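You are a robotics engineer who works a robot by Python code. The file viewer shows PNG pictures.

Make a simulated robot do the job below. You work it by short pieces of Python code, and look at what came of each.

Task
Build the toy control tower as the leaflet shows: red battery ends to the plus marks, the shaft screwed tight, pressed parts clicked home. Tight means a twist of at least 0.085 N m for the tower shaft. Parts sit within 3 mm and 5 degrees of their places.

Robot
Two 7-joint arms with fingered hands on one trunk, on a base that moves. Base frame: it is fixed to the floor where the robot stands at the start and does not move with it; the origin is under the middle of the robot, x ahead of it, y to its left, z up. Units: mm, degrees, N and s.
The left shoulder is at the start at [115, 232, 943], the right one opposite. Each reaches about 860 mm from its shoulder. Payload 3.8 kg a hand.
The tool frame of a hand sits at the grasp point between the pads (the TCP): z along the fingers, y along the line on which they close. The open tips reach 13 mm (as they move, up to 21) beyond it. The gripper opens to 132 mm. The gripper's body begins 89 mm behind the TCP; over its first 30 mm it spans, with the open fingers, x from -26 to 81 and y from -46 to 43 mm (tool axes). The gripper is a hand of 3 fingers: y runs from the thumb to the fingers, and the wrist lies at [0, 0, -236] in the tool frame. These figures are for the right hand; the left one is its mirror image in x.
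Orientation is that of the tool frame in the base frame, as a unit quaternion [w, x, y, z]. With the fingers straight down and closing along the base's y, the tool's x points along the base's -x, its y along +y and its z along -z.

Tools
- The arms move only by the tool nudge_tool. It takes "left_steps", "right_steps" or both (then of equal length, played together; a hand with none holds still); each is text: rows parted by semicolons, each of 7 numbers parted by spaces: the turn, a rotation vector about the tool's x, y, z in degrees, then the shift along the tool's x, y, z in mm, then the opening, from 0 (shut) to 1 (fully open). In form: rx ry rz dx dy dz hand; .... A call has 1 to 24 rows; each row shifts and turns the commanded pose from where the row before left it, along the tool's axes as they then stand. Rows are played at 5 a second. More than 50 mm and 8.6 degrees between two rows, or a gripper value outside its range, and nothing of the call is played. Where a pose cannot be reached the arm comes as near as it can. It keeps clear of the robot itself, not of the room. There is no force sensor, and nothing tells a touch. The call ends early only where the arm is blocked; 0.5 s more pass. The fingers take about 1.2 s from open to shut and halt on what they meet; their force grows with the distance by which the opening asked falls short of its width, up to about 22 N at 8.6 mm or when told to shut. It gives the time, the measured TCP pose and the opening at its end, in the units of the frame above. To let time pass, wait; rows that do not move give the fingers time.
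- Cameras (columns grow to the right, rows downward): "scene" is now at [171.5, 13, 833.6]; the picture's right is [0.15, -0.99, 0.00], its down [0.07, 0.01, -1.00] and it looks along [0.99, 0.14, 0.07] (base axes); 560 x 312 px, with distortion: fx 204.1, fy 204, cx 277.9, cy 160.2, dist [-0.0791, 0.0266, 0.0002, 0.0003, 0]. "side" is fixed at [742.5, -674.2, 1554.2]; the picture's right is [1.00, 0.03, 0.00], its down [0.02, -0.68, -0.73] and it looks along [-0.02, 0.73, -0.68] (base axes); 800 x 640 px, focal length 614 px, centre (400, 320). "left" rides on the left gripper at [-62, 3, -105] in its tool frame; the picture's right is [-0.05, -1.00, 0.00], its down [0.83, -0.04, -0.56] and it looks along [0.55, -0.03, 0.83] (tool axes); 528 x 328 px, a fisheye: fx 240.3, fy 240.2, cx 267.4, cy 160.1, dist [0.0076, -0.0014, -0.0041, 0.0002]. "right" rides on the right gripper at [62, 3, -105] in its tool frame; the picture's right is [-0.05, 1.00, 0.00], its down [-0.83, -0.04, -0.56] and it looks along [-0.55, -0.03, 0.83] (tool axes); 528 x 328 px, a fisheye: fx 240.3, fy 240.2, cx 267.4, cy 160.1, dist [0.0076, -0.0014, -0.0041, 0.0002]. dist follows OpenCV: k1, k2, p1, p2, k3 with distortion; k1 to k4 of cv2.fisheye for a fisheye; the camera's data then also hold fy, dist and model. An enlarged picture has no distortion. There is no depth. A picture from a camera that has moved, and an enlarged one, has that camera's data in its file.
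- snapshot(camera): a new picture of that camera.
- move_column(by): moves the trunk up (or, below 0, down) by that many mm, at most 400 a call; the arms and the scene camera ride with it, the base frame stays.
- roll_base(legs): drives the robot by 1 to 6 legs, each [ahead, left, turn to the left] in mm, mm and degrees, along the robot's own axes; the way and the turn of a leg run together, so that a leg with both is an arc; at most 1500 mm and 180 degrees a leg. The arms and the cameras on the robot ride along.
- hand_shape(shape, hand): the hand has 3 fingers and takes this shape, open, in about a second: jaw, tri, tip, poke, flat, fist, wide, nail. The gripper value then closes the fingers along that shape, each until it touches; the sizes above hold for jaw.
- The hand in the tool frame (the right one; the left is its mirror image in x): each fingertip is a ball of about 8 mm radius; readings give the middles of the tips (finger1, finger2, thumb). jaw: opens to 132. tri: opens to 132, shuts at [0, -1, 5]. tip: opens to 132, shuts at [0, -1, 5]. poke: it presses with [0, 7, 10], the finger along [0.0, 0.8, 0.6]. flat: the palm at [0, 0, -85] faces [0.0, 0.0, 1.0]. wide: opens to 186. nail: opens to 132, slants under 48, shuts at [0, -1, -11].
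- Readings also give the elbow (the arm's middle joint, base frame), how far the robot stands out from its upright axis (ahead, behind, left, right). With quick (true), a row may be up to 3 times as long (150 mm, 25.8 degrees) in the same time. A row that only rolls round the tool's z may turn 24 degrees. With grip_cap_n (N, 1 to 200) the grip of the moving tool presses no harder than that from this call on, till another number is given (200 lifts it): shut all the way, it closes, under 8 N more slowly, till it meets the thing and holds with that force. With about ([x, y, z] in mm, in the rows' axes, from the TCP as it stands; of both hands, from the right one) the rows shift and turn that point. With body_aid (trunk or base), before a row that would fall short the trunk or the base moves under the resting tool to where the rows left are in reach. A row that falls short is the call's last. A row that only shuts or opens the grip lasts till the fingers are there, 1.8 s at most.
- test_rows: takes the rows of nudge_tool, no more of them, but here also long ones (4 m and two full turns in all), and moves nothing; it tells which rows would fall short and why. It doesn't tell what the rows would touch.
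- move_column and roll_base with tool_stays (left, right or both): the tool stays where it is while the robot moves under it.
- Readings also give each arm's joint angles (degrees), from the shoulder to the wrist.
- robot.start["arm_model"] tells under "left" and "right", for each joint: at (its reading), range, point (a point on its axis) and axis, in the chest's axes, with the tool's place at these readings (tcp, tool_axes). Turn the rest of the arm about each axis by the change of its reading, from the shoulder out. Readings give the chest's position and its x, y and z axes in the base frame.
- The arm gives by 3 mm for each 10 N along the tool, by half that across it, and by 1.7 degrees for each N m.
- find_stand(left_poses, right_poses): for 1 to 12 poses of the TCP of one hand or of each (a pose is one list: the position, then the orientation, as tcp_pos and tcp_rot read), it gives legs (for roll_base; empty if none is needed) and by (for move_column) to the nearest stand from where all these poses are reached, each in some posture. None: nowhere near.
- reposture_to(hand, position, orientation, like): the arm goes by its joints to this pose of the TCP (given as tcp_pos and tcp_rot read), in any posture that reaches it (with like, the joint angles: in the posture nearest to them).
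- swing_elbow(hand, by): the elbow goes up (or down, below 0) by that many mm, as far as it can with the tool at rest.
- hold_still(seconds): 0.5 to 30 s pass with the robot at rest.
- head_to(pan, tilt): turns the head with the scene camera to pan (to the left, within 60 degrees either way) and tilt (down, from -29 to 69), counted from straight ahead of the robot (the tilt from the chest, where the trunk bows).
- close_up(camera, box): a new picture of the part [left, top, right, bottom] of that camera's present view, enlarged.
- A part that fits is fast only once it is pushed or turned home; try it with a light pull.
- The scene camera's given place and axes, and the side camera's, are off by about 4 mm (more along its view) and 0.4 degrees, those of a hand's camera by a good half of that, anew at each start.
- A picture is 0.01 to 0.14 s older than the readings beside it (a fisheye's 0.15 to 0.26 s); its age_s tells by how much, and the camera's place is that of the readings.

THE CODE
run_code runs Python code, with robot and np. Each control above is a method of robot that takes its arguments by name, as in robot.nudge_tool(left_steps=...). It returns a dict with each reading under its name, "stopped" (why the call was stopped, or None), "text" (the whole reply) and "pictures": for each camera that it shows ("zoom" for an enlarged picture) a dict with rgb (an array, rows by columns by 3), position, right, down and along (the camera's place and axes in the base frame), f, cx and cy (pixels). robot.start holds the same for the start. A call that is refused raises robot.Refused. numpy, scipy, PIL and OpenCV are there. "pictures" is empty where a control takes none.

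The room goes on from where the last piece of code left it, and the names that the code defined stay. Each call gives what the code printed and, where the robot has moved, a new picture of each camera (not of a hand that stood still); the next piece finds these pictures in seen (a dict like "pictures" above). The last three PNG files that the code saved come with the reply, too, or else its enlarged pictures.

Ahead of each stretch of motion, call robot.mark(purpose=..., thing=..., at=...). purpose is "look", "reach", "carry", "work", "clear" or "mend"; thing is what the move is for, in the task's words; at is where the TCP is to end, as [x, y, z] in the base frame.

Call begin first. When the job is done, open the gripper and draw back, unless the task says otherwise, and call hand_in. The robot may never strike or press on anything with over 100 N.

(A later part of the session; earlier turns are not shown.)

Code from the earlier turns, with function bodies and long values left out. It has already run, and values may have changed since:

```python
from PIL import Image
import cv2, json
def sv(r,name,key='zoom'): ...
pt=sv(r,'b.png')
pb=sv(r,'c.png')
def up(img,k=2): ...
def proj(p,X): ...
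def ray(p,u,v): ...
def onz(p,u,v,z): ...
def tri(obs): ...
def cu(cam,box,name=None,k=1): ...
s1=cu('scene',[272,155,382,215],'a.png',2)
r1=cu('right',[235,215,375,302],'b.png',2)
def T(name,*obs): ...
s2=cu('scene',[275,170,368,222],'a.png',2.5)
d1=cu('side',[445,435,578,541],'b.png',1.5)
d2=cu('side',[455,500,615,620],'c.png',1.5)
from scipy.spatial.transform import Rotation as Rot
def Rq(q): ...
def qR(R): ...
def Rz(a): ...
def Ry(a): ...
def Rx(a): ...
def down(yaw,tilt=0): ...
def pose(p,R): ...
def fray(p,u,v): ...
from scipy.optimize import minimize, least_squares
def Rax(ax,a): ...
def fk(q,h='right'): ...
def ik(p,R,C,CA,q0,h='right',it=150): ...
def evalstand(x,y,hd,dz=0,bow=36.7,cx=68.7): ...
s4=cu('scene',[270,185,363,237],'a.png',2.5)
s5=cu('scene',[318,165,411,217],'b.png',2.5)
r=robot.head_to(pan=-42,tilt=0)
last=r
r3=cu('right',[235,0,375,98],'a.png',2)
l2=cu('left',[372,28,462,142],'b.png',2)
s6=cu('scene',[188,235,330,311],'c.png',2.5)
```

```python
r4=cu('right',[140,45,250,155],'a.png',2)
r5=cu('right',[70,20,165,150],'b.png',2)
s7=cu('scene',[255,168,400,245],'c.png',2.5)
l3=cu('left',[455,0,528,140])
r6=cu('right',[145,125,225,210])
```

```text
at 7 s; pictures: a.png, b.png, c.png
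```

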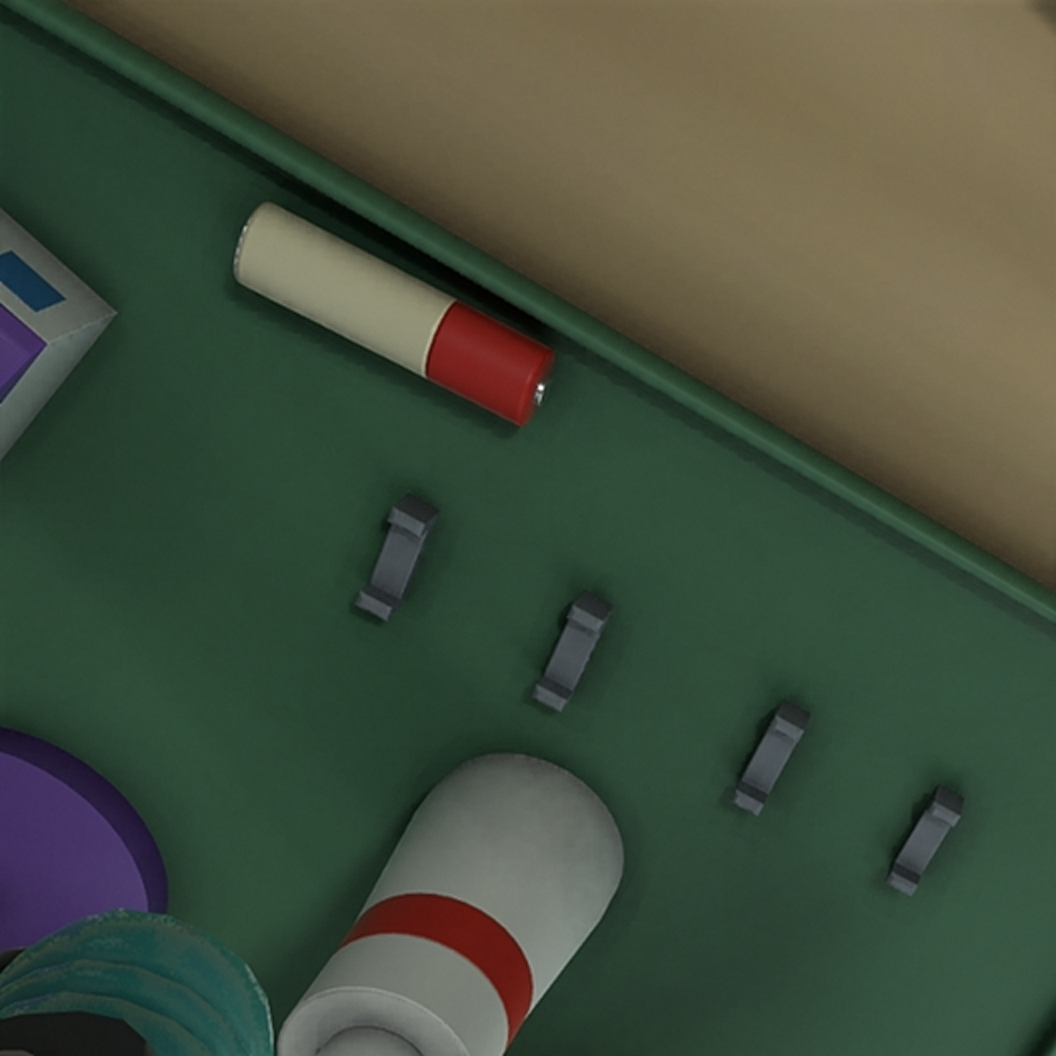

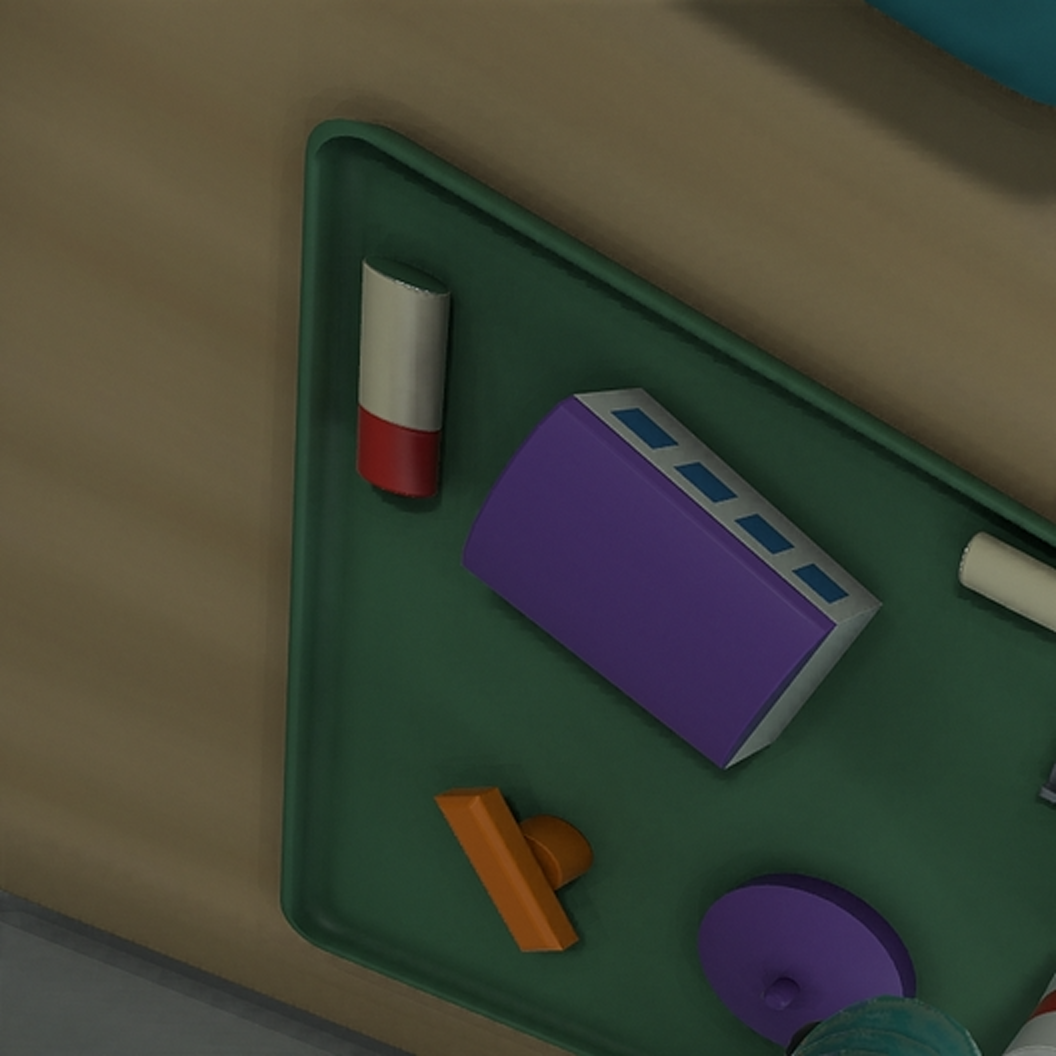

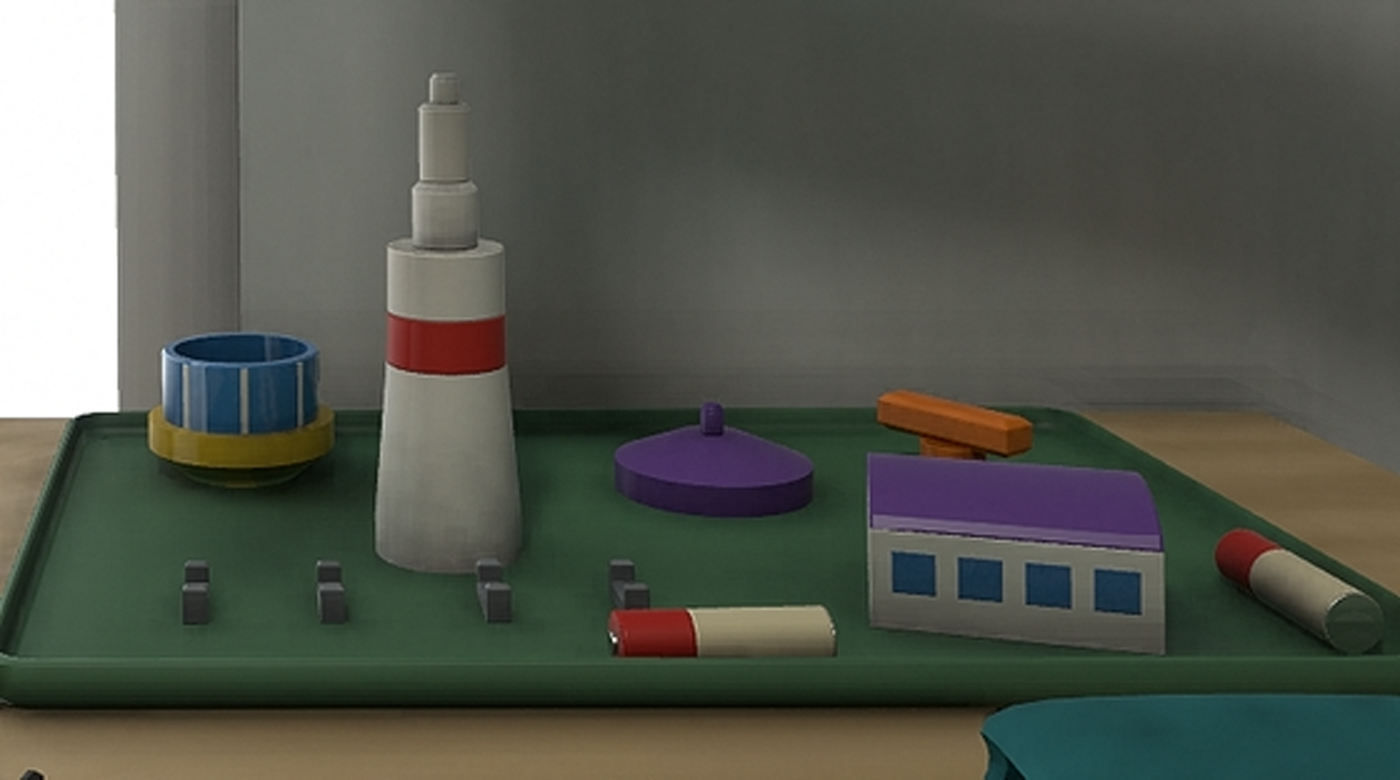

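```python
OBS=[]  # (pic,mount,station,name,u,v,sigma_px)
def blob(p,u,v,kind,rad=None):
    im=cv2.GaussianBlur(p['rgb'].astype(np.float32),(0,0),0.6); R_,G_,B_=im[...,0],im[...,1],im[...,2]
    s={'y':(R_+G_)/2-B_,'r':R_-(G_+B_)/2,'b':B_-R_}[kind]
    ui,vi=int(u),int(v); pk=np.median(s[max(vi-1,0):vi+2,max(ui-1,0):ui+2])
    bg={'y':-8,'r':-8,'b':-8}[kind]
    m=(s>(pk+bg)/2).astype(np.uint8); n,lab,st,ce=cv2.connectedComponentsWithStats(m,connectivity=4)
    l=lab[vi,ui]; c=ce[l]+0.5
    if l==0 or np.hypot(c[0]-u,c[1]-v)>3: print('blob off',kind,u,v,c); return u,v
    return c
def add(p,mount,stn,k,d):
    for n,uv in d.items():
        u,v=uv[0]/k,uv[1]/k; sg=0.8
        if n[0]=='D': u,v=blob(p,u,v,'y'); sg=0.4
        elif n in('PF','PB') and len(uv)==2: u,v=blob(p,u,v,'r'); sg=0.5
        elif n[0]=='W': u,v=blob(p,u,v,'b'); sg=0.4
        OBS.append((p,mount,stn,n,u,v,sg))
add(pb,'side','side',1,dict(D1=(351,114),D2=(316,169),D3=(280,226),D4=(243,285),D5=(204,345),D6=(164,407),PB=(499,198),MF=(417,171),ST=(329,359),FL1=(404,117),FL2=(459,133),BL1=(486,144),BL2=(542,160)))
add(r3,'right','r3',2,dict(D1=(894,536),D2=(822,430),D3=(744,317),D4=(660,195),D5=(568,62),PF=(688,536),PB=(624,704),MF=(734,597),MB=(578,647),ST=(379,259),FL1=(819,611),FL2=(744,684),BL1=(706,720),BL2=(634,787),FR1=(708,459),FR2=(630,537),BR1=(591,578),BR2=(518,652)))
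add(l2,'left','l2',2,dict(D1=(141,592),D2=(185,682),D3=(227,767),D4=(266,846),D5=(303,920),D6=(338,990),PF=(318,611),MF=(292,555),MB=(446,526),ST=(533,851),FL1=(256,552),FL2=(343,491),BL1=(389,458),BL2=(484,394),FR1=(317,688),FR2=(399,633),BR1=(445,602),BR2=(536,546)))
add(s6,'scene','s6',2.5,dict(D1=(210,411),D2=(383,434),D3=(564,457),D4=(753,483),D5=(950,508),D6=(1157,536),PB=(480,222),MF=(402,311),ST=(1031,204),FL1=(304,263),FL2=(364,205),BL1=(394,177),BL2=(443,129),FR1=(545,290),FR2=(590,229),BR1=(614,199),BR2=(653,150)))
add(s4,'scene','s4',2.5,dict(D1=(211,514),D2=(342,534),D3=(479,556),D4=(624,580),D5=(778,604),D6=(939,630),MF=(354,483),ST=(879,428),FL1=(278,428),FL2=(322,406),BL1=(348,394),BL2=(388,376),FR1=(469,453),CAB=(909,109)))
add(s5,'scene','s4',2.5,dict(SH=(407,83),RP=(768,484),W1=(927,643),W2=(1005,652),W3=(1086,662),W4=(1168,671),CAB=(197,397),BFLt=(879,590),BFRt=(1226,628),ST=(167,713)))
add(s2,'scene','s1',2.5,dict(ST=(803,277),FL1=(202,311),FR1=(392,320),BL2=(311,295)))
add(s1,'scene','s1',2,dict(SH=(732,27),RP=(989,313)))
add(s7,'scene','s6',2.5,dict(SH=(444,74),RP=(712,405),W1=(913,573),W2=(980,579),W3=(1048,585),W4=(1118,592),CAB=(241,349),BFLt=(870,528),BFRt=(1164,551),BFLb=(870,626),BFRb=(1165,654),B2m=(1355,625),RAD=(957,404)))
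add(r1,'right','r1',2,dict(W1=(422,349),W2=(383,338),W3=(345,326),W4=(306,315),BFRb=(279,276),BFLb=(443,323),BFRt=(280,335),BFLt=(450,380),SH=(755,820),RP=(411,570),B2m=(149,283)))
add(r5,'right','r3',2,dict(W1=(820,583),W2=(764,534),W3=(706,483),W4=(644,428),BFRb=(641,389),BFLb=(882,604),BFRt=(574,395),BFLt=(835,625),BBLt=(725,768),RP=(778,996),B2m=(407,275)))
add(d2,'side','side',1.5,dict(BFRb=(124,321),BFRt=(135,257),BBRt=(425,401),BBRb=(408,463),BBLt=(557,110),RP=(922,43),RAD=(915,419)))
add(pt,'side','side',1,dict(SH=(428,62),CAB=(541,106)))
def cam_corr(p,m,s=None):
    A=np.array([p['right'],p['down'],p['along']]).T
    U,_,Vt=np.linalg.svd(A); A=U@Vt
    e=m if s is None else m+s
    return p['position']+A@e[:3], A@Rot.from_rotvec(np.radians(e[3:])).as_matrix()
MS={'side':[3,3,5,.35,.35,.35],'scene':[3,3,5,.35,.35,.35],'right':[1.6,1.6,2.5,.2,.2,.2],'left':[1.6,1.6,2.5,.2,.2,.2]}
SS=np.array([.4,.4,.4,.05,.05,.05])
EXTRA=[]
def BA(verbose=True):
    global MNT,STN,PTS
    names=sorted({o[3] for o in OBS}); names=[n for n in names if len({o[2] for o in OBS if o[3]==n})>1]
    ob=[o for o in OBS if o[3] in names]; mounts=list(MS); stns=sorted({o[2] for o in ob if o[1]!='side'})
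    X0=np.array([tri([(o[0],o[4],o[5]) for o in ob if o[3]==n])[0] for n in names])
    def unpack(x):
        M=dict(zip(mounts,x[:24].reshape(4,6))); S=dict(zip(stns,x[24:24+6*len(stns)].reshape(-1,6))); X=dict(zip(names,x[24+6*len(stns):].reshape(-1,3))); return M,S,X
    groups={}
    for o in ob: groups.setdefault(id(o[0]),[]).append(o)
    def res(x,det=False):
        M,S,X=unpack(x); out=[]; d=[]
        for g in groups.values():
            p,m,s=g[0][:3]; c,A=cam_corr(p,M[m],S.get(s))
            Y=(np.array([X[o[3]] for o in g])-c)@A
            uv=Y[:,:2]/Y[:,2:]*p['f']+[p['cx'],p['cy']]
            e=uv-np.array([o[4:6] for o in g]); out.append((e/np.array([[o[6]] for o in g])).ravel())
            if det: d+=[(o[2],o[3],ee) for o,ee in zip(g,e)]
        if det: return d
        for m in mounts: out.append(M[m]/MS[m])
        for s in stns: out.append(S[s]/SS)
        for f in EXTRA: out.append(np.atleast_1d(f(M,S,X)))
        return np.concatenate(out)
    sol=least_squares(res,np.r_[np.zeros(24+6*len(stns)),X0.ravel()],loss='soft_l1',f_scale=2)
    MNT,STN,PTS=unpack(sol.x)
    if verbose:
        print('rms',np.sqrt(np.mean(sol.fun**2)))
        for m in mounts: print(m,np.round(MNT[m],2).tolist())
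        for s in stns: print(' ',s,np.round(STN[s],2).tolist())
        for s,n,e in res(sol.x,True):
            if np.abs(e).max()>1.8: print('  res',s,n,e)
        for n in names: print(n,PTS[n])
BA()
```

```text
blob off b 467.2 268.4 [433.4 293.2]
rms 0.5728576480738385
side [5.26, -2.63, -0.82, -0.02, -0.1, -0.04]
scene [-1.4, -1.24, 2.74, 0.06, -0.09, 0.35]
right [-1.03, -2.71, -1.68, -0.28, -0.01, 0.28]
left [-0.16, 0.02, 1.04, 0.29, 0.05, 0.01]
  l2 [-0.01, 0.0, 0.03, 0.01, 0.0, 0.0]
  r1 [0.01, -0.0, -0.14, -0.02, 0.01, -0.0]
  r3 [-0.07, -0.13, 0.1, 0.0, -0.01, 0.02]
  s1 [0.09, 0.12, 0.04, -0.03, 0.01, 0.01]
  s4 [-0.03, -0.25, 0.03, 0.03, -0.0, 0.01]
  s6 [-0.08, 0.1, -0.05, -0.0, -0.01, -0.02]
  res l2 ST [1.5 1.9]
  res side CAB [-0.3  2.7]
B2m [ 825.4 -306.7  771.4]
BBLt [ 911.  -230.6  788.4]
BFLb [ 862.5 -204.6  764.7]
BFLt [ 862.6 -205.   788.5]
BFRb [ 832.  -262.1  765. ]
BFRt [ 832.1 -262.2  788.9]
BL1 [750.9  57.6 788.7]
BL2 [768.   50.7 788.7]
BR1 [736.7  22.8 788.8]
BR2 [753.8  15.6 788.7]
CAB [1027.6  -78.2  803.1]
D1 [707.9  78.6 778. ]
D2 [698.   54.5 778.1]
D3 [688.1  30.4 778.2]
D4 [678.2   6.3 778.3]
D5 [668.4 -17.8 778.4]
D6 [658.5 -41.9 778.5]
FL1 [725.   68.2 788.8]
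FL2 [742.1  61.5 788.8]
FR1 [710.7  33.2 789. ]
FR2 [727.6  26.5 788.7]
MB [749.3  29.1 778.8]
MF [729.3  54.6 778.3]
PB [755.3  44.  778.2]
PF [723.4  39.8 779. ]
RAD [ 965.3 -289.1  790.5]
RP [ 979.5 -216.1  790.1]
SH [ 939.  -120.3  895.4]
ST [706.6 -37.6 797.1]
W1 [ 857.8 -213.5  778.5]
W2 [ 850.7 -226.8  778.6]
W3 [ 843.7 -240.   778.6]
W4 [ 836.5 -253.2  778.8]
at 7 s; pictures: none, as the robot has not moved
```

```python
def cc(p,m,s=None):
    c,A=cam_corr(p,MNT[m],STN.get(s)); q=dict(p); q.update(position=c,right=A[:,0],down=A[:,1],along=A[:,2]); return q
R4=cc(r4,'right','r3');R5=cc(r5,'right','r3');D1=cc(d1,'side');D2=cc(d2,'side');S7=cc(s7,'scene','s6');S6=cc(s6,'scene','s6');R3=cc(r3,'right','r3');S5=cc(s5,'scene','s4');PT=cc(pt,'side');S1=cc(s1,'scene','s1');S2=cc(s2,'scene','s1')
for z in (768,770,772,774):
    A_=[onz(R4,0,2,z),onz(R4,528,301,z)]; B_=[onz(D1,240/1.5,0,z),onz(D1,87/1.5,640,z)]; C_=[onz(S7,100/2.5,659/2.5,z),onz(S7,1000/2.5,660/2.5,z)]
    f=lambda L:L[0][0]+(L[1][0]-L[0][0])*(-158-L[0][1])/(L[1][1]-L[0][1])
    print(z,f(A_),f(B_),f(C_), np.degrees(np.arctan2(*(B_[0]-B_[1])[1::-1])))
T('A+',(R4,540/2,392/2),(S7,613/2.5,641/2.5))
for z in (771.7,):
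    print('A', onz(R4,540/2,392/2,z),onz(R4,251/2,243/2,z),onz(D1,264/1.5,446/1.5,z),onz(D1,284/1.5,200/1.5,z))
    print('B', onz(D2,102/1.5,543/1.5,z),onz(D2,389/1.5,594/1.5,z),onz(R5,407/2,275/2,z),onz(R5,398/2,481/2,z))
print('rim B',onz(D2,0,632/1.5,771),onz(D2,800,885/1.5,771),onz(R5,309/2,300/2,771),onz(R5,288/2,800/2,771))
print('bat dia',np.linalg.norm(onz(D1,228/1.5,340/1.5,771.7)-onz(D1,317/1.5,348/1.5,771.7)))
# holder
uP=PTS['D1']-PTS['D6']; uP[2]=0; uP/=np.linalg.norm(uP); vP=np.array([uP[1],-uP[0],0]); yawP=np.degrees(np.arctan2(uP[1],uP[0])); print(yawP)
HC=np.mean([PTS[k] for k in 'FL1 FL2 FR1 FR2 BL1 BL2 BR1 BR2'.split()],0)
loc=lambda X:np.array([(X-HC)@uP,(X-HC)@vP,X[2]])
for k in 'FL1 FL2 FR1 FR2 BL1 BL2 BR1 BR2 ST'.split(): print(k,loc(PTS[k]))
for n,uv in dict(blkL_out=(239,334),blkL_in=(257,336),postL_a=(281,339),postL_b=(318,342),postR_a=(523,370),postR_b=(561,373),redR_in=(586,377),redR_out=(607,378)).items(): print(n,loc(onz(S6,uv[0]/2.5,uv[1]/2.5,777.9)))
```

```text
768 830.5239605155025 828.5998117985679 839.7538090331739 79.6404766355875
770 829.8320743457019 828.6333684351207 834.3548660861234 79.64047663558752
772 829.1401881759012 828.6669250716734 828.9559231390729 79.6404766355875
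774 828.4483020061007 828.7004817082262 823.5569801920224 79.64047663558753
A+ [ 846.6 -132.4  771.5] [0. 0.]
A [ 846.6 -132.3  771.7] [ 840.1 -181.6  771.7] [ 839.7 -181.2  771.7] [ 845.6 -134.1  771.7]
B [ 825.2 -306.7  771.7] [ 874.3 -314.2  771.7] [ 825.4 -306.5  771.7] [ 873.4 -314.4  771.7]
rim B [ 807.  -322.6  771. ] [1003.6 -358.5  771. ] [ 839.1 -328.6  771. ] [ 976.7 -355.6  771. ]
bat dia 14.510062230731249
67.68180687886647
FL1 [ 18.8 -23.2 788.8]
FL2 [ 19.1  -4.8 788.8]
FR1 [-19.  -23.1 789. ]
FR2 [-18.8  -5.  788.7]
BL1 [ 18.8   4.7 788.7]
BL2 [ 19.   23.2 788.7]
BR1 [-18.8   4.8 788.8]
BR2 [-18.9  23.3 788.7]
ST [-86.1  -0.  797.1]
blkL_out [ 28.8 -24.5 777.9]
blkL_in [ 25.9 -24.4 777.9]
postL_a [ 22.  -24.4 777.9]
postL_b [ 16.2 -24.  777.9]
postR_a [-16.3 -24.5 777.9]
postR_b [-22.  -24.  777.9]
redR_in [-25.8 -24.2 777.9]
redR_out [-28.9 -23.8 777.9]
at 7 s; pictures: none, as the robot has not moved
```

```python
from scipy.spatial.transform import Slerp
def meas(r): return np.array(r['right_tcp_pos'],float),Rq(r['right_tcp_rot'])
CMD=list(meas(last)); GRIP=1.0; LOG=[]
def yawof(R): return np.degrees(np.arctan2(-R[1,0],-R[0,0]))
def ang(Ra,Rb): return np.degrees(np.linalg.norm(Rot.from_matrix(Ra.T@Rb).as_rotvec()))
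def rows_for(poses):
    p,R=CMD; out=[]
    for (p2,R2,g) in poses:
        rv=np.degrees(Rot.from_matrix(R.T@R2).as_rotvec()); d=R.T@(np.array(p2,float)-p)
        out.append(' '.join(f'{x:.3f}' for x in (*rv,*d))+f' {g:.4f}'); p,R=np.array(p2,float),R2
    return '; '.join(out)
def show(r):
    p,R=meas(r); e=np.degrees(Rot.from_matrix(R@CMD[1].T).as_rotvec())
    print('t',r['clock'],'stop',r['stopped'],'| tcp',p,'yaw %.1f'%yawof(R),'| err',p-CMD[0],'rot',np.round(e,2).tolist(),'| gap',r['right_finger_gap'],r['right_fingertips'],'| q',r['right_joint angles'])
def play(poses,cap=None,test=False,quiet=False):
    global last,GRIP
    s=rows_for(poses)
    if test: print(robot.test_rows(right_steps=s)['text']); return
    kw={} if cap is None else {'grip_cap_n':cap}
    r=robot.nudge_tool(right_steps=s,**kw)
    CMD[0],CMD[1]=np.array(poses[-1][0],float),poses[-1][1]; GRIP=poses[-1][2]; last=r; LOG.append(r)
    if not quiet or r['stopped']: show(r)
    if r['stopped']: print(r['text'])
    return r
def path(wps,g=None,v=38,w=7.5,blend=25,acc=14,gspan=(0,1),vend=None):
    """rounded path through wps=[(p,R)...]; v mm/row, w deg/row"""
    W=[(CMD[0],CMD[1])]+[(np.array(p,float),R) for p,R in wps]
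    L=[max(np.linalg.norm(b[0]-a[0]),ang(a[1],b[1])*v/w,1e-3) for a,b in zip(W,W[1:])]
    S=np.r_[0,np.cumsum(L)]; sl=Slerp(S,Rot.from_matrix([x[1] for x in W])); Pp=np.array([x[0] for x in W])
    tot=S[-1]; ss=np.linspace(0,tot,400); a2=acc if vend is None else vend
    vel=np.minimum(v,np.minimum(np.sqrt(2*acc*(ss+0.3)),np.sqrt(2*a2*(tot-ss+0.3))))
    tt=np.r_[0,np.cumsum(np.diff(ss)/(0.5*(vel[1:]+vel[:-1])))]; n=max(1,int(np.ceil(tt[-1])))
    si=np.interp(np.arange(1,n+1)/n*tt[-1],tt,ss); out=[]; g0=GRIP; g=GRIP if g is None else g
    for s in si:
        b=min(blend,s,tot-s); k=np.clip(s+np.linspace(-b,b,9),0,tot)
        p=np.array([np.interp(k,S,Pp[:,i]).mean() for i in range(3)]); R=sl(k).mean().as_matrix()
        f=np.clip((s/tot-gspan[0])/(gspan[1]-gspan[0]),0,1); out.append((p,R,g0+(g-g0)*f))
    return out
def lean(yaw,a): return down(yaw)@Rx(a)   # a>0: the finger side (+y) goes down
BA_=np.array([843.2,-157.3,771.9]); RA=lean(82.5,-13)
print('tool y',RA[:,1].round(2).tolist(),'tool z',RA[:,2].round(2).tolist())
hov=BA_-RA[:,2]*(13.3+38)
ps=path([(hov-RA[:,2]*30,RA),(hov,RA)],g=0.14,gspan=(0,0.7)); print(len(ps),hov)
play(ps,test=True)
robot.mark(purpose='reach',thing='battery',at=list(BA_-RA[:,2]*13.3))
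play(ps)
```

```text
tool y [-0.97, 0.13, 0.22] tool z [-0.22, 0.03, -0.97]
11 [ 854.6 -158.8  821.9]
every row is in reach
right fingertips at the last pose, as now bent (base frame): [[780.0, -161.0, 835.0], [783.0, -138.0, 834.0], [926.0, -169.0, 802.0]]
t 9.3 stop None | tcp [ 855.4 -159.5  822.5] yaw 82.7 | err [ 0.8 -0.7  0.6] rot [-0.02, 0.02, 0.16] | gap 18.7 [[11.9, 15.4, 4.3], [-12.7, 15.1, 4.4], [0.0, -19.2, 4.6]] | q [119.6, 95.0, -96.8, 94.2, -65.9, 85.2, 53.4]
at 9 s; pictures: scene, right, side
```

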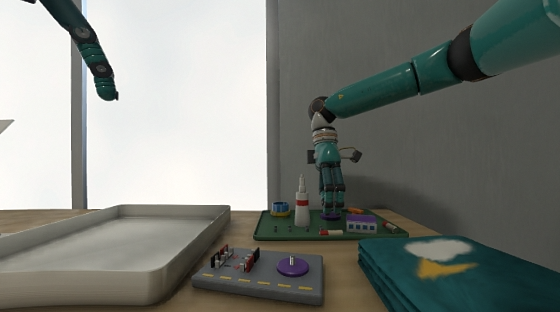

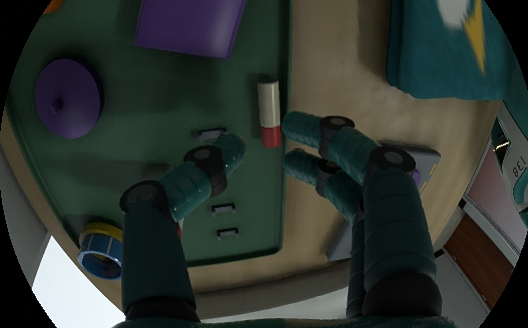

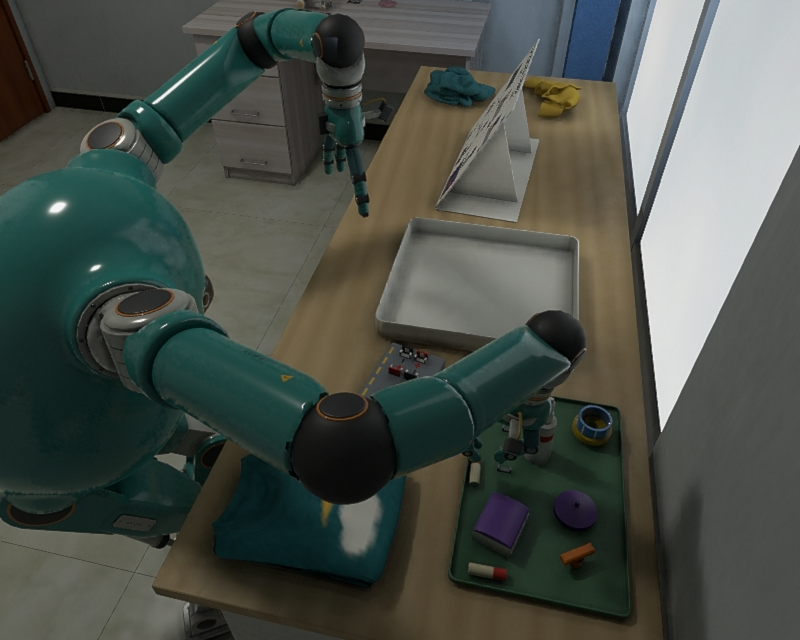

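```python
r7=cu('right',[170,60,370,220],'a.png',2)
d3=cu('side',[440,400,573,506],'b.png',1.5)
s8=cu('scene',[285,180,378,240],'c.png',2.5)
```

```text
at 9 s; pictures: a.png, b.png, c.png
```

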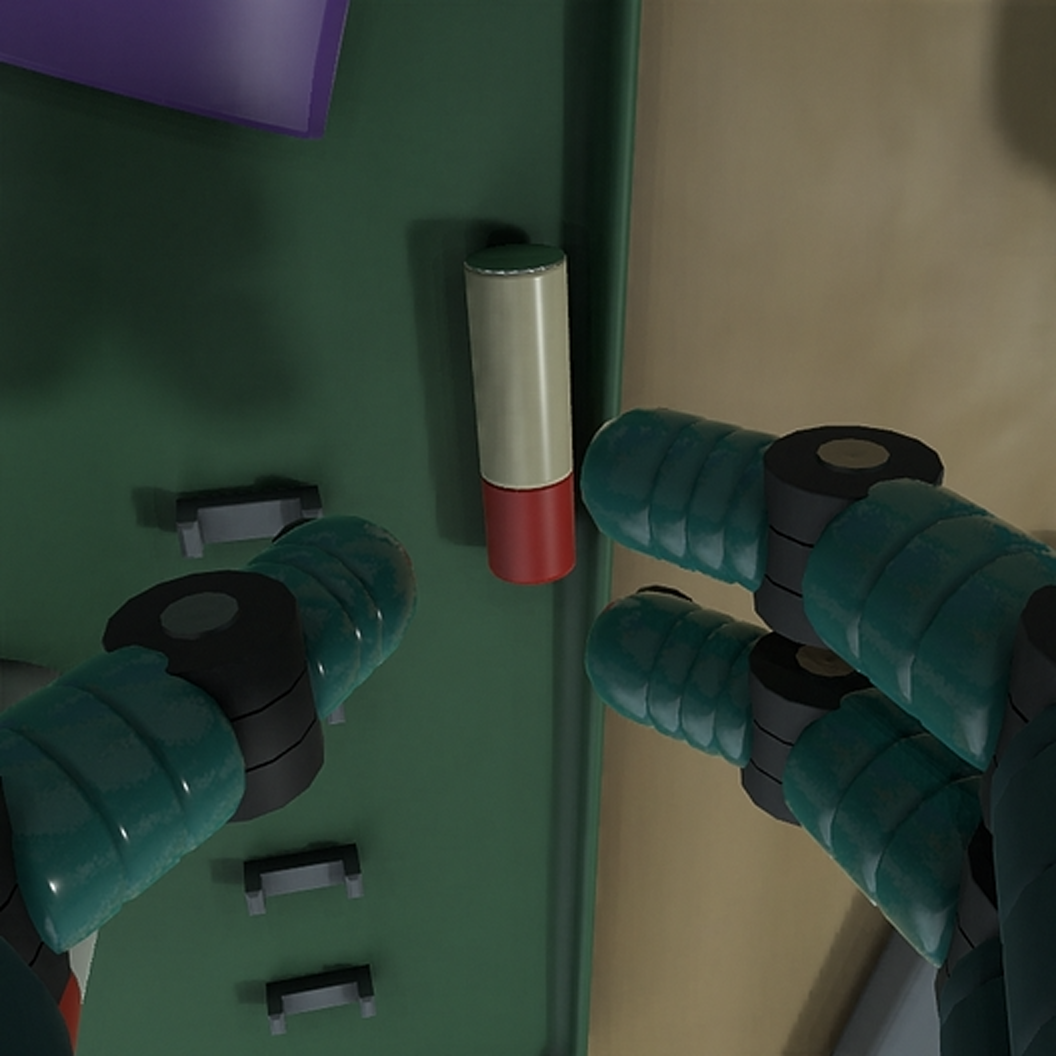

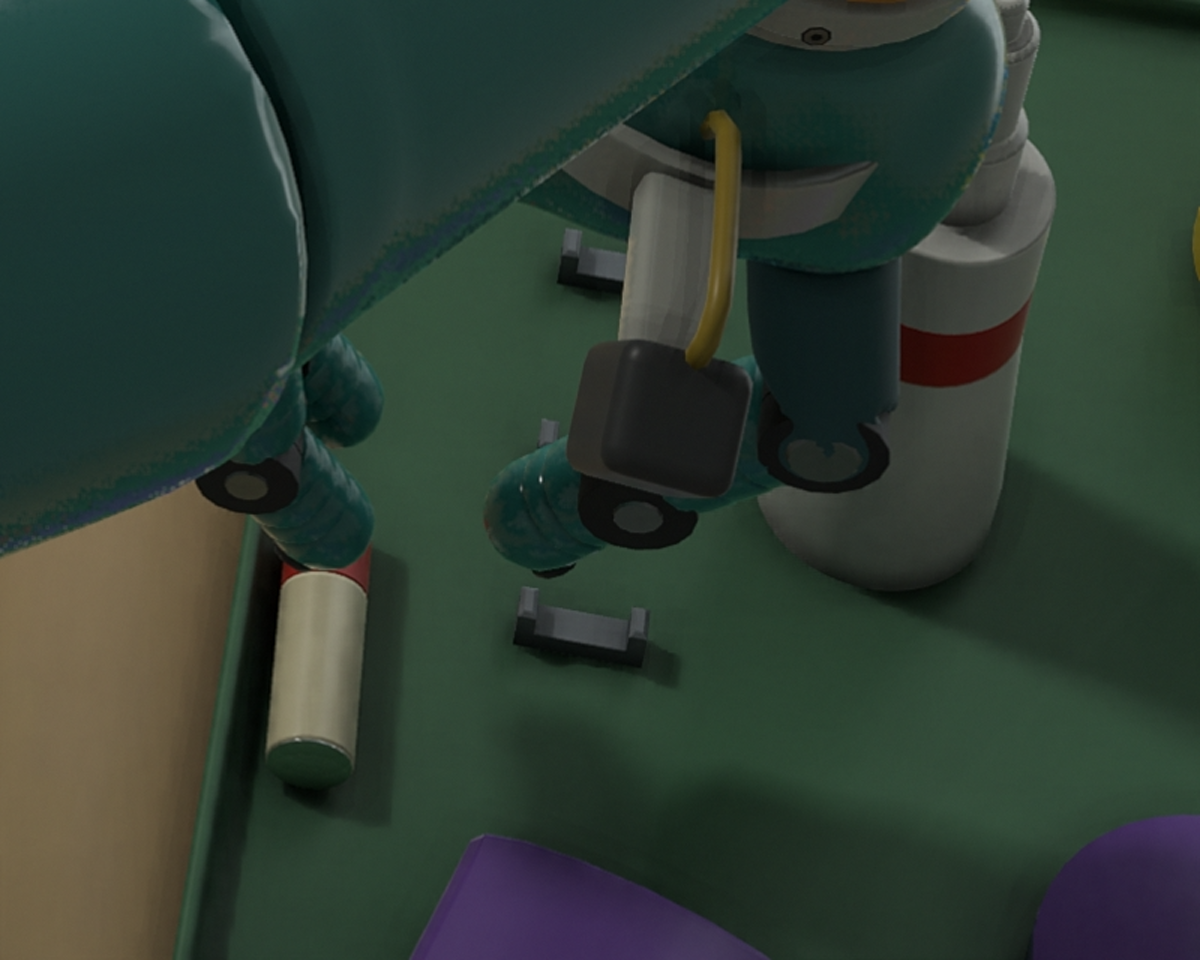

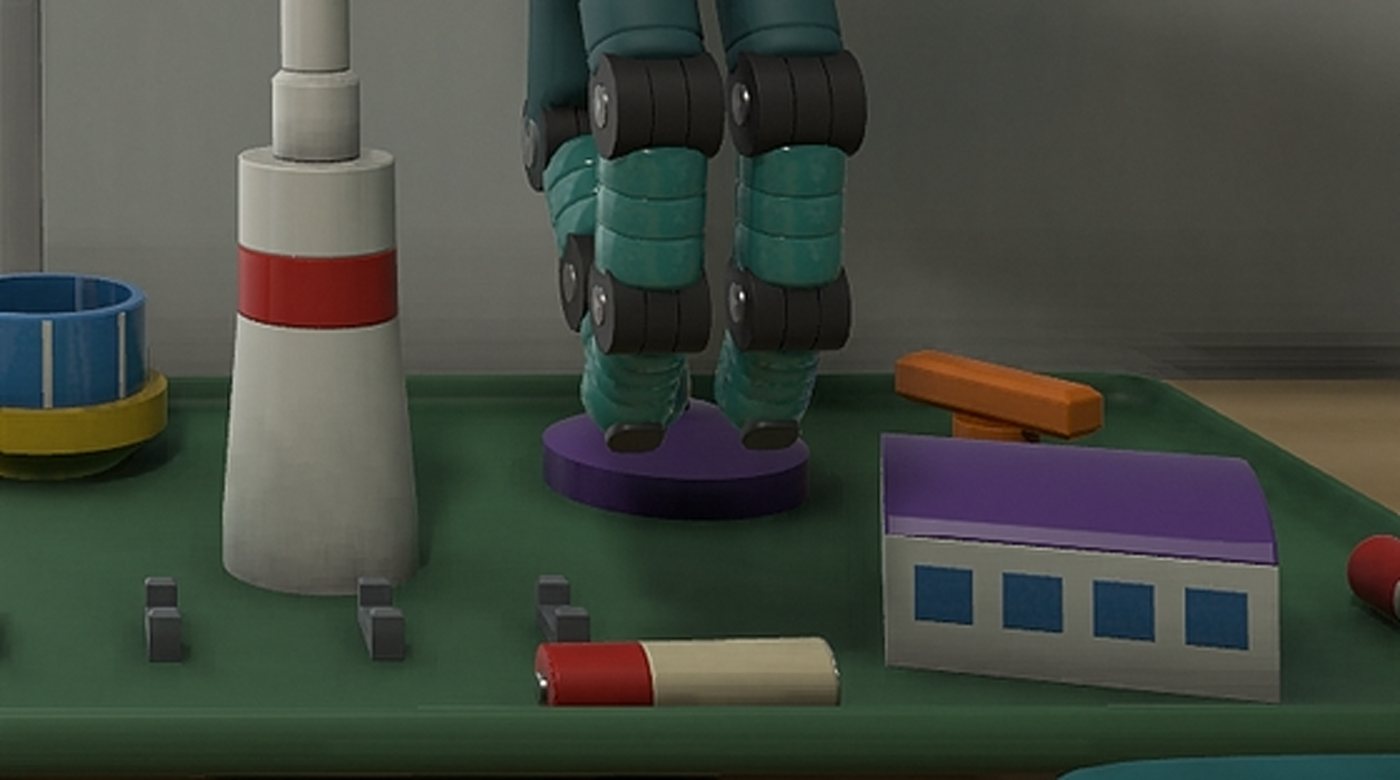

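```python
R7=cc(r7,'right');D3=cc(d3,'side');S8=cc(s8,'scene')
tp,tR=meas(last); tool=lambda X:tR.T@(X-tp)
def onplane(p,u,v,P0,n):
    d=ray(p,u,v); return p['position']+d*((P0-p['position'])@n)/(d@n)
print('thumb DIP',tool(T('',(R7,199/2,614/2),(D3,637/1.5,517/1.5))))
print('f1 DIP',tool(T('',(R7,853/2,453/2),(D3,246/1.5,485/1.5))))
print('thumb PIP',tool(onplane(D3,822/1.5,456/1.5,tp+tR[:,0]*10,tR[:,0])))
print('f1 PIP',tool(onplane(S8,741/2.5,98/2.5,tp+tR[:,0]*2,tR[:,0])))
print('f2 PIP',tool(onplane(S8,601/2.5,103/2.5,tp-tR[:,0]*22,tR[:,0])))
for i,f in enumerate(last['right_fingertips']):
    X=tp+tR@np.array(f); print(X,proj(R7,X)*2,proj(D3,X)*1.5,proj(S8,X)*2.5)
print('A-',onz(R7,516/2,259/2,771.9),onz(D3,310/1.5,762/1.5,771.9))
T('A-',(R7,516/2,259/2),(D3,310/1.5,762/1.5))
T('post',(R7,309/2,540/2),(D3,528/1.5,597/1.5),(S8,572/2.5,611/2.5))
T('post2',(R7,192/2,545/2),(D3,640/1.5,615/1.5),(S8,553/2.5,578/2.5))
def draw(p,pts,name,k=2,circ=[]):
    im=up(p['rgb'],k).copy()
    for X in pts:
        u=proj(p,X)*k; cv2.circle(im,(int(u[0]*16-8),int(u[1]*16-8)),16,(255,255,0),-1,cv2.LINE_AA,4)
    Image.fromarray(im).save(name)
def sph(c,r,p,n=40):
    d=c-p['position']; d/=np.linalg.norm(d); a=np.cross(d,[0.3,0.2,1]); a/=np.linalg.norm(a); b=np.cross(d,a)
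    return [c+r*(a*np.cos(t)+b*np.sin(t)) for t in np.linspace(0,2*np.pi,n)]
def ring(c,r,ax=np.array([0,0,1.]),n=48):
    a=np.cross(ax,[0.3,0.7,0.2]); a/=np.linalg.norm(a); b=np.cross(ax,a)
    return [np.array(c)+r*(a*np.cos(t)+b*np.sin(t)) for t in np.linspace(0,2*np.pi,n)]
def hd(a): return np.array([np.cos(np.radians(a)),np.sin(np.radians(a)),0])
def bat(c,ax): return ring(c-ax*24.8,7.25,ax)+ring(c+ax*24,7.25,ax)
for nm,p,k in (('a.png',R7,2),('b.png',D3,1.5),('c.png',S8,2.5)):
    draw(p,sum([sph(tp+tR@np.array(f),8,p) for f in last['right_fingertips']],[])+bat(BA_,hd(82.5)),nm,k)
```

```text
[ 886.6 -170.   825.7] [0.2 0.2]
thumb DIP [  6.4 -30.7 -10.4]
 [ 824.5 -176.7  841.6] [0.2 0.2]
f1 DIP [ 21.   32.  -12.2]
thumb PIP [ 10.  -48.8 -42.4]
f1 PIP [  2.   46.4 -43.3]
f2 PIP [-22.   49.9 -42.5]
[ 838.  -169.3  821.8] [646.3 474.2] [320.7 519.7] [763.1 394.7]
[ 841.4 -144.9  821.6] [642.4 662.5] [333.2 391.8] [620.  397.6]
[ 872.9 -161.8  813.7] [340.2 585.5] [534.5 514.9] [638.2 393.7]
A- [ 838.6 -179.6  771.9] [ 839.8 -181.3  771.9]
A- [ 839.2 -180.2  771.3] [1. 1.]
post [ 877.1 -149.4  773.6] [1.6 0.7 1. ]
post2 [ 894.4 -153.   773.8] [1.  1.  0.6]
at 9 s; pictures: a.png, b.png, c.png
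```

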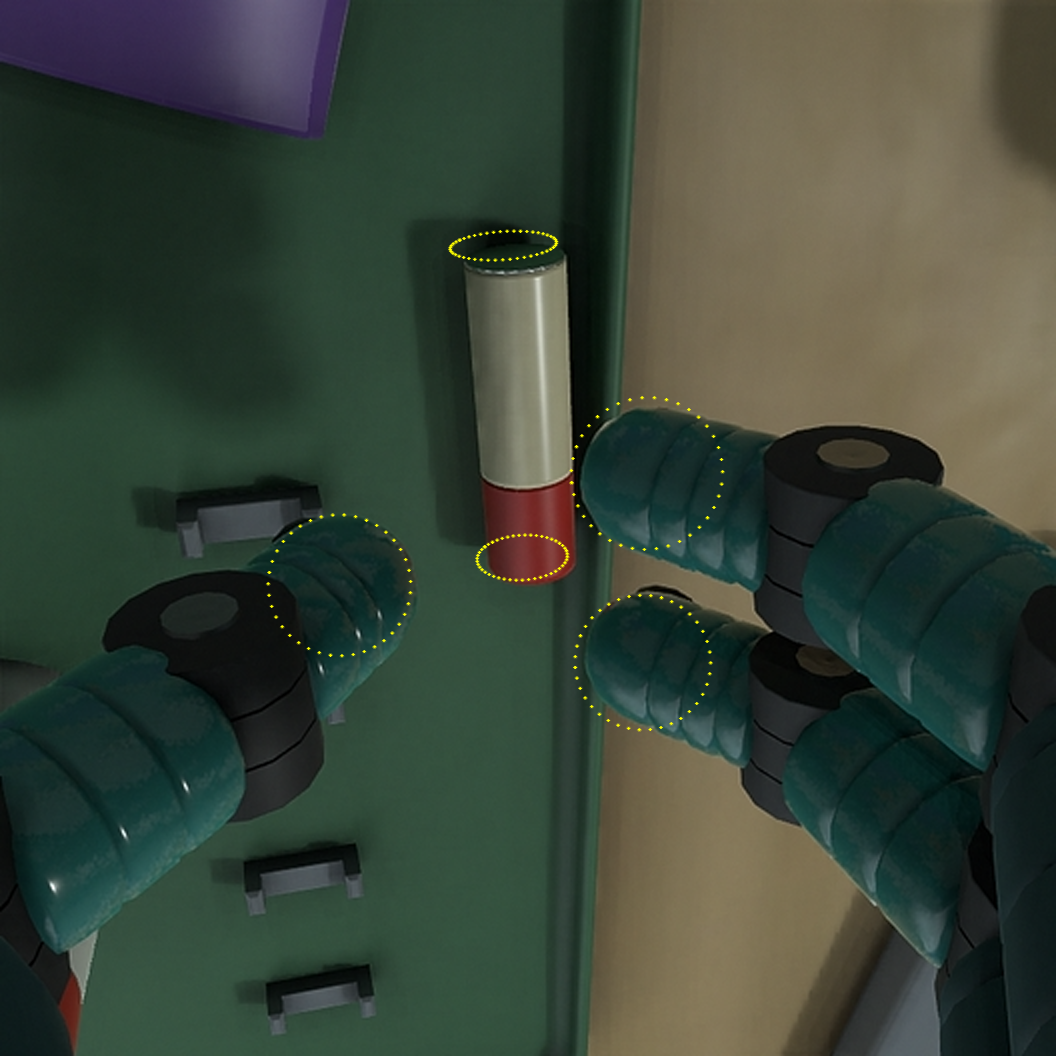

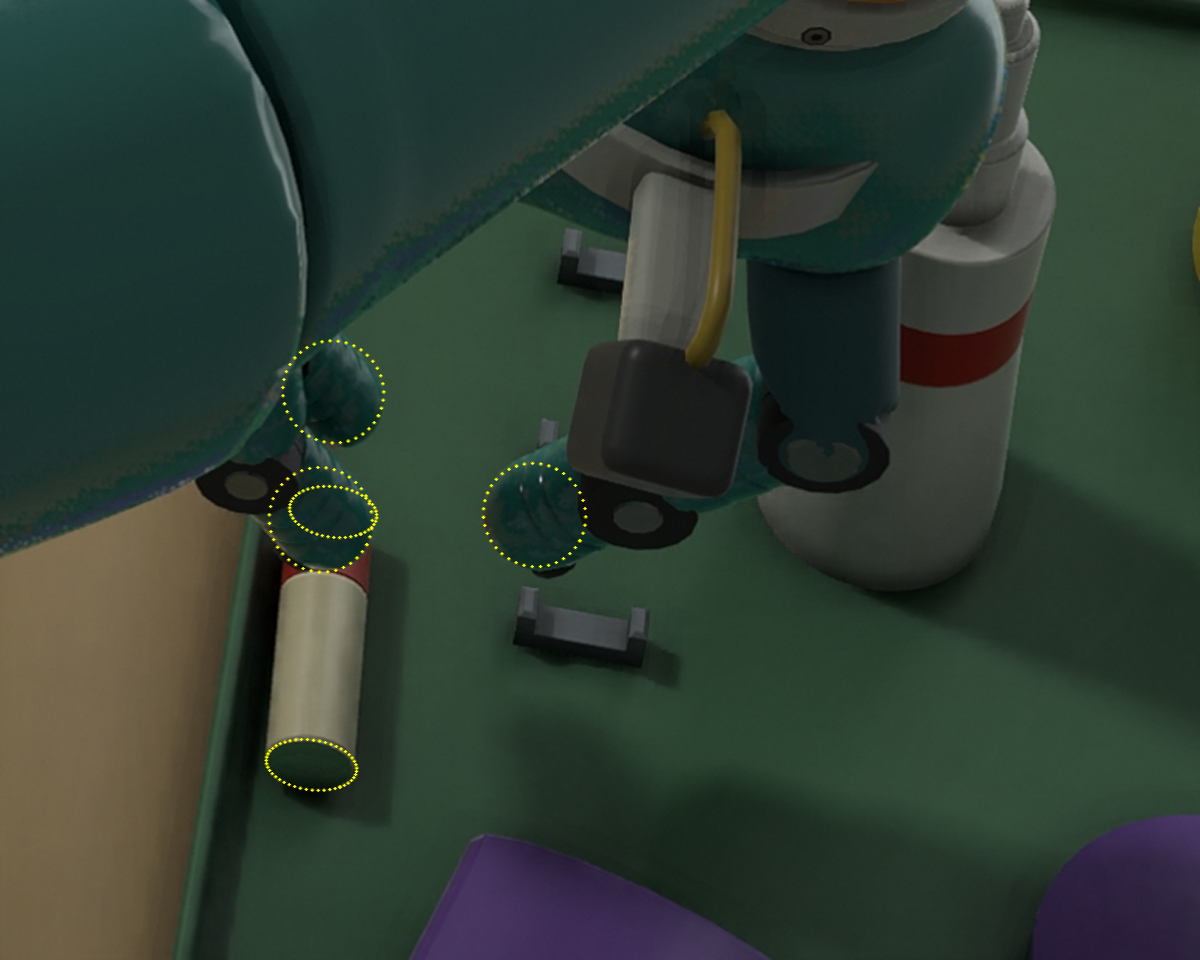

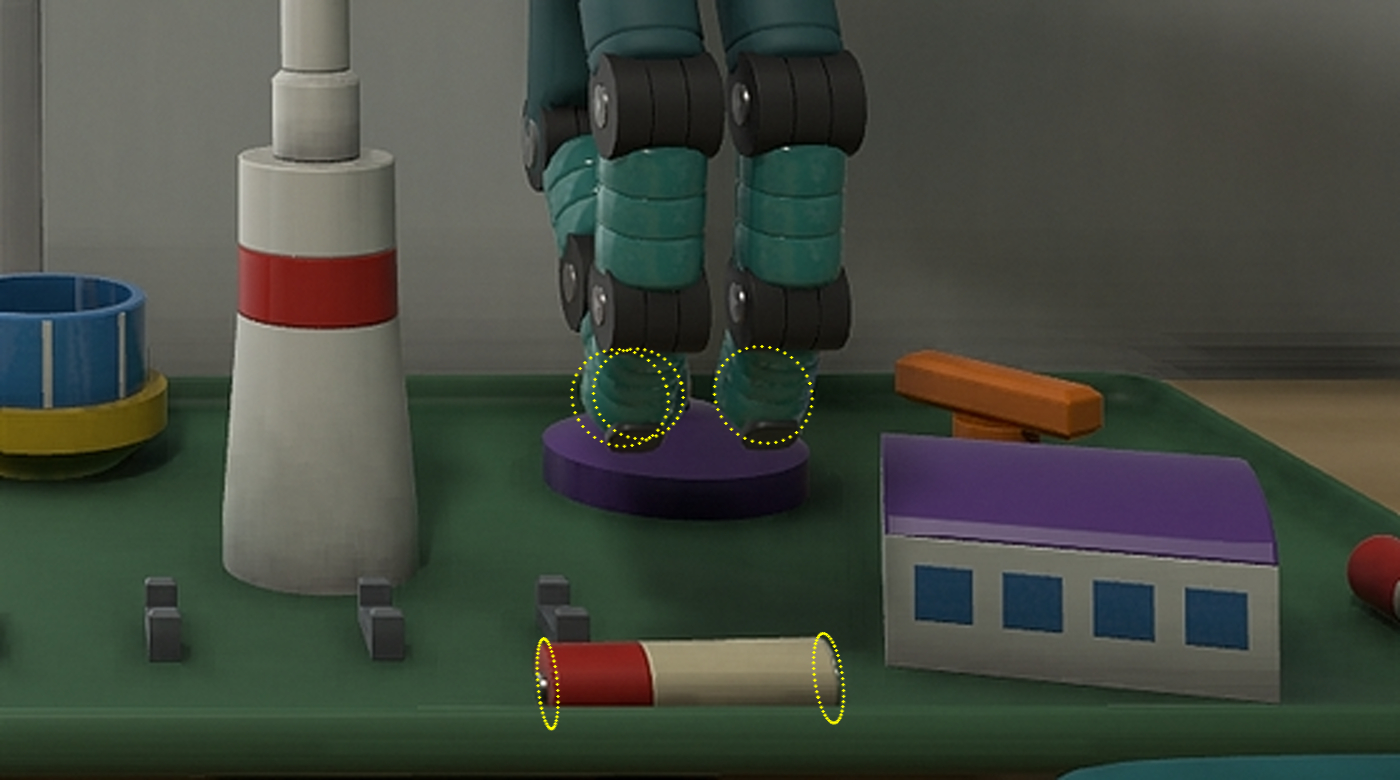

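```python
r8=cu('right',[20,0,250,150],'a.png',2)
r9=cu('right',[70,190,260,290],'b.png',2)
d4=cu('side',[540,380,640,530],'c.png',1.5)
```

```text
at 9 s; pictures: a.png, b.png, c.png
```

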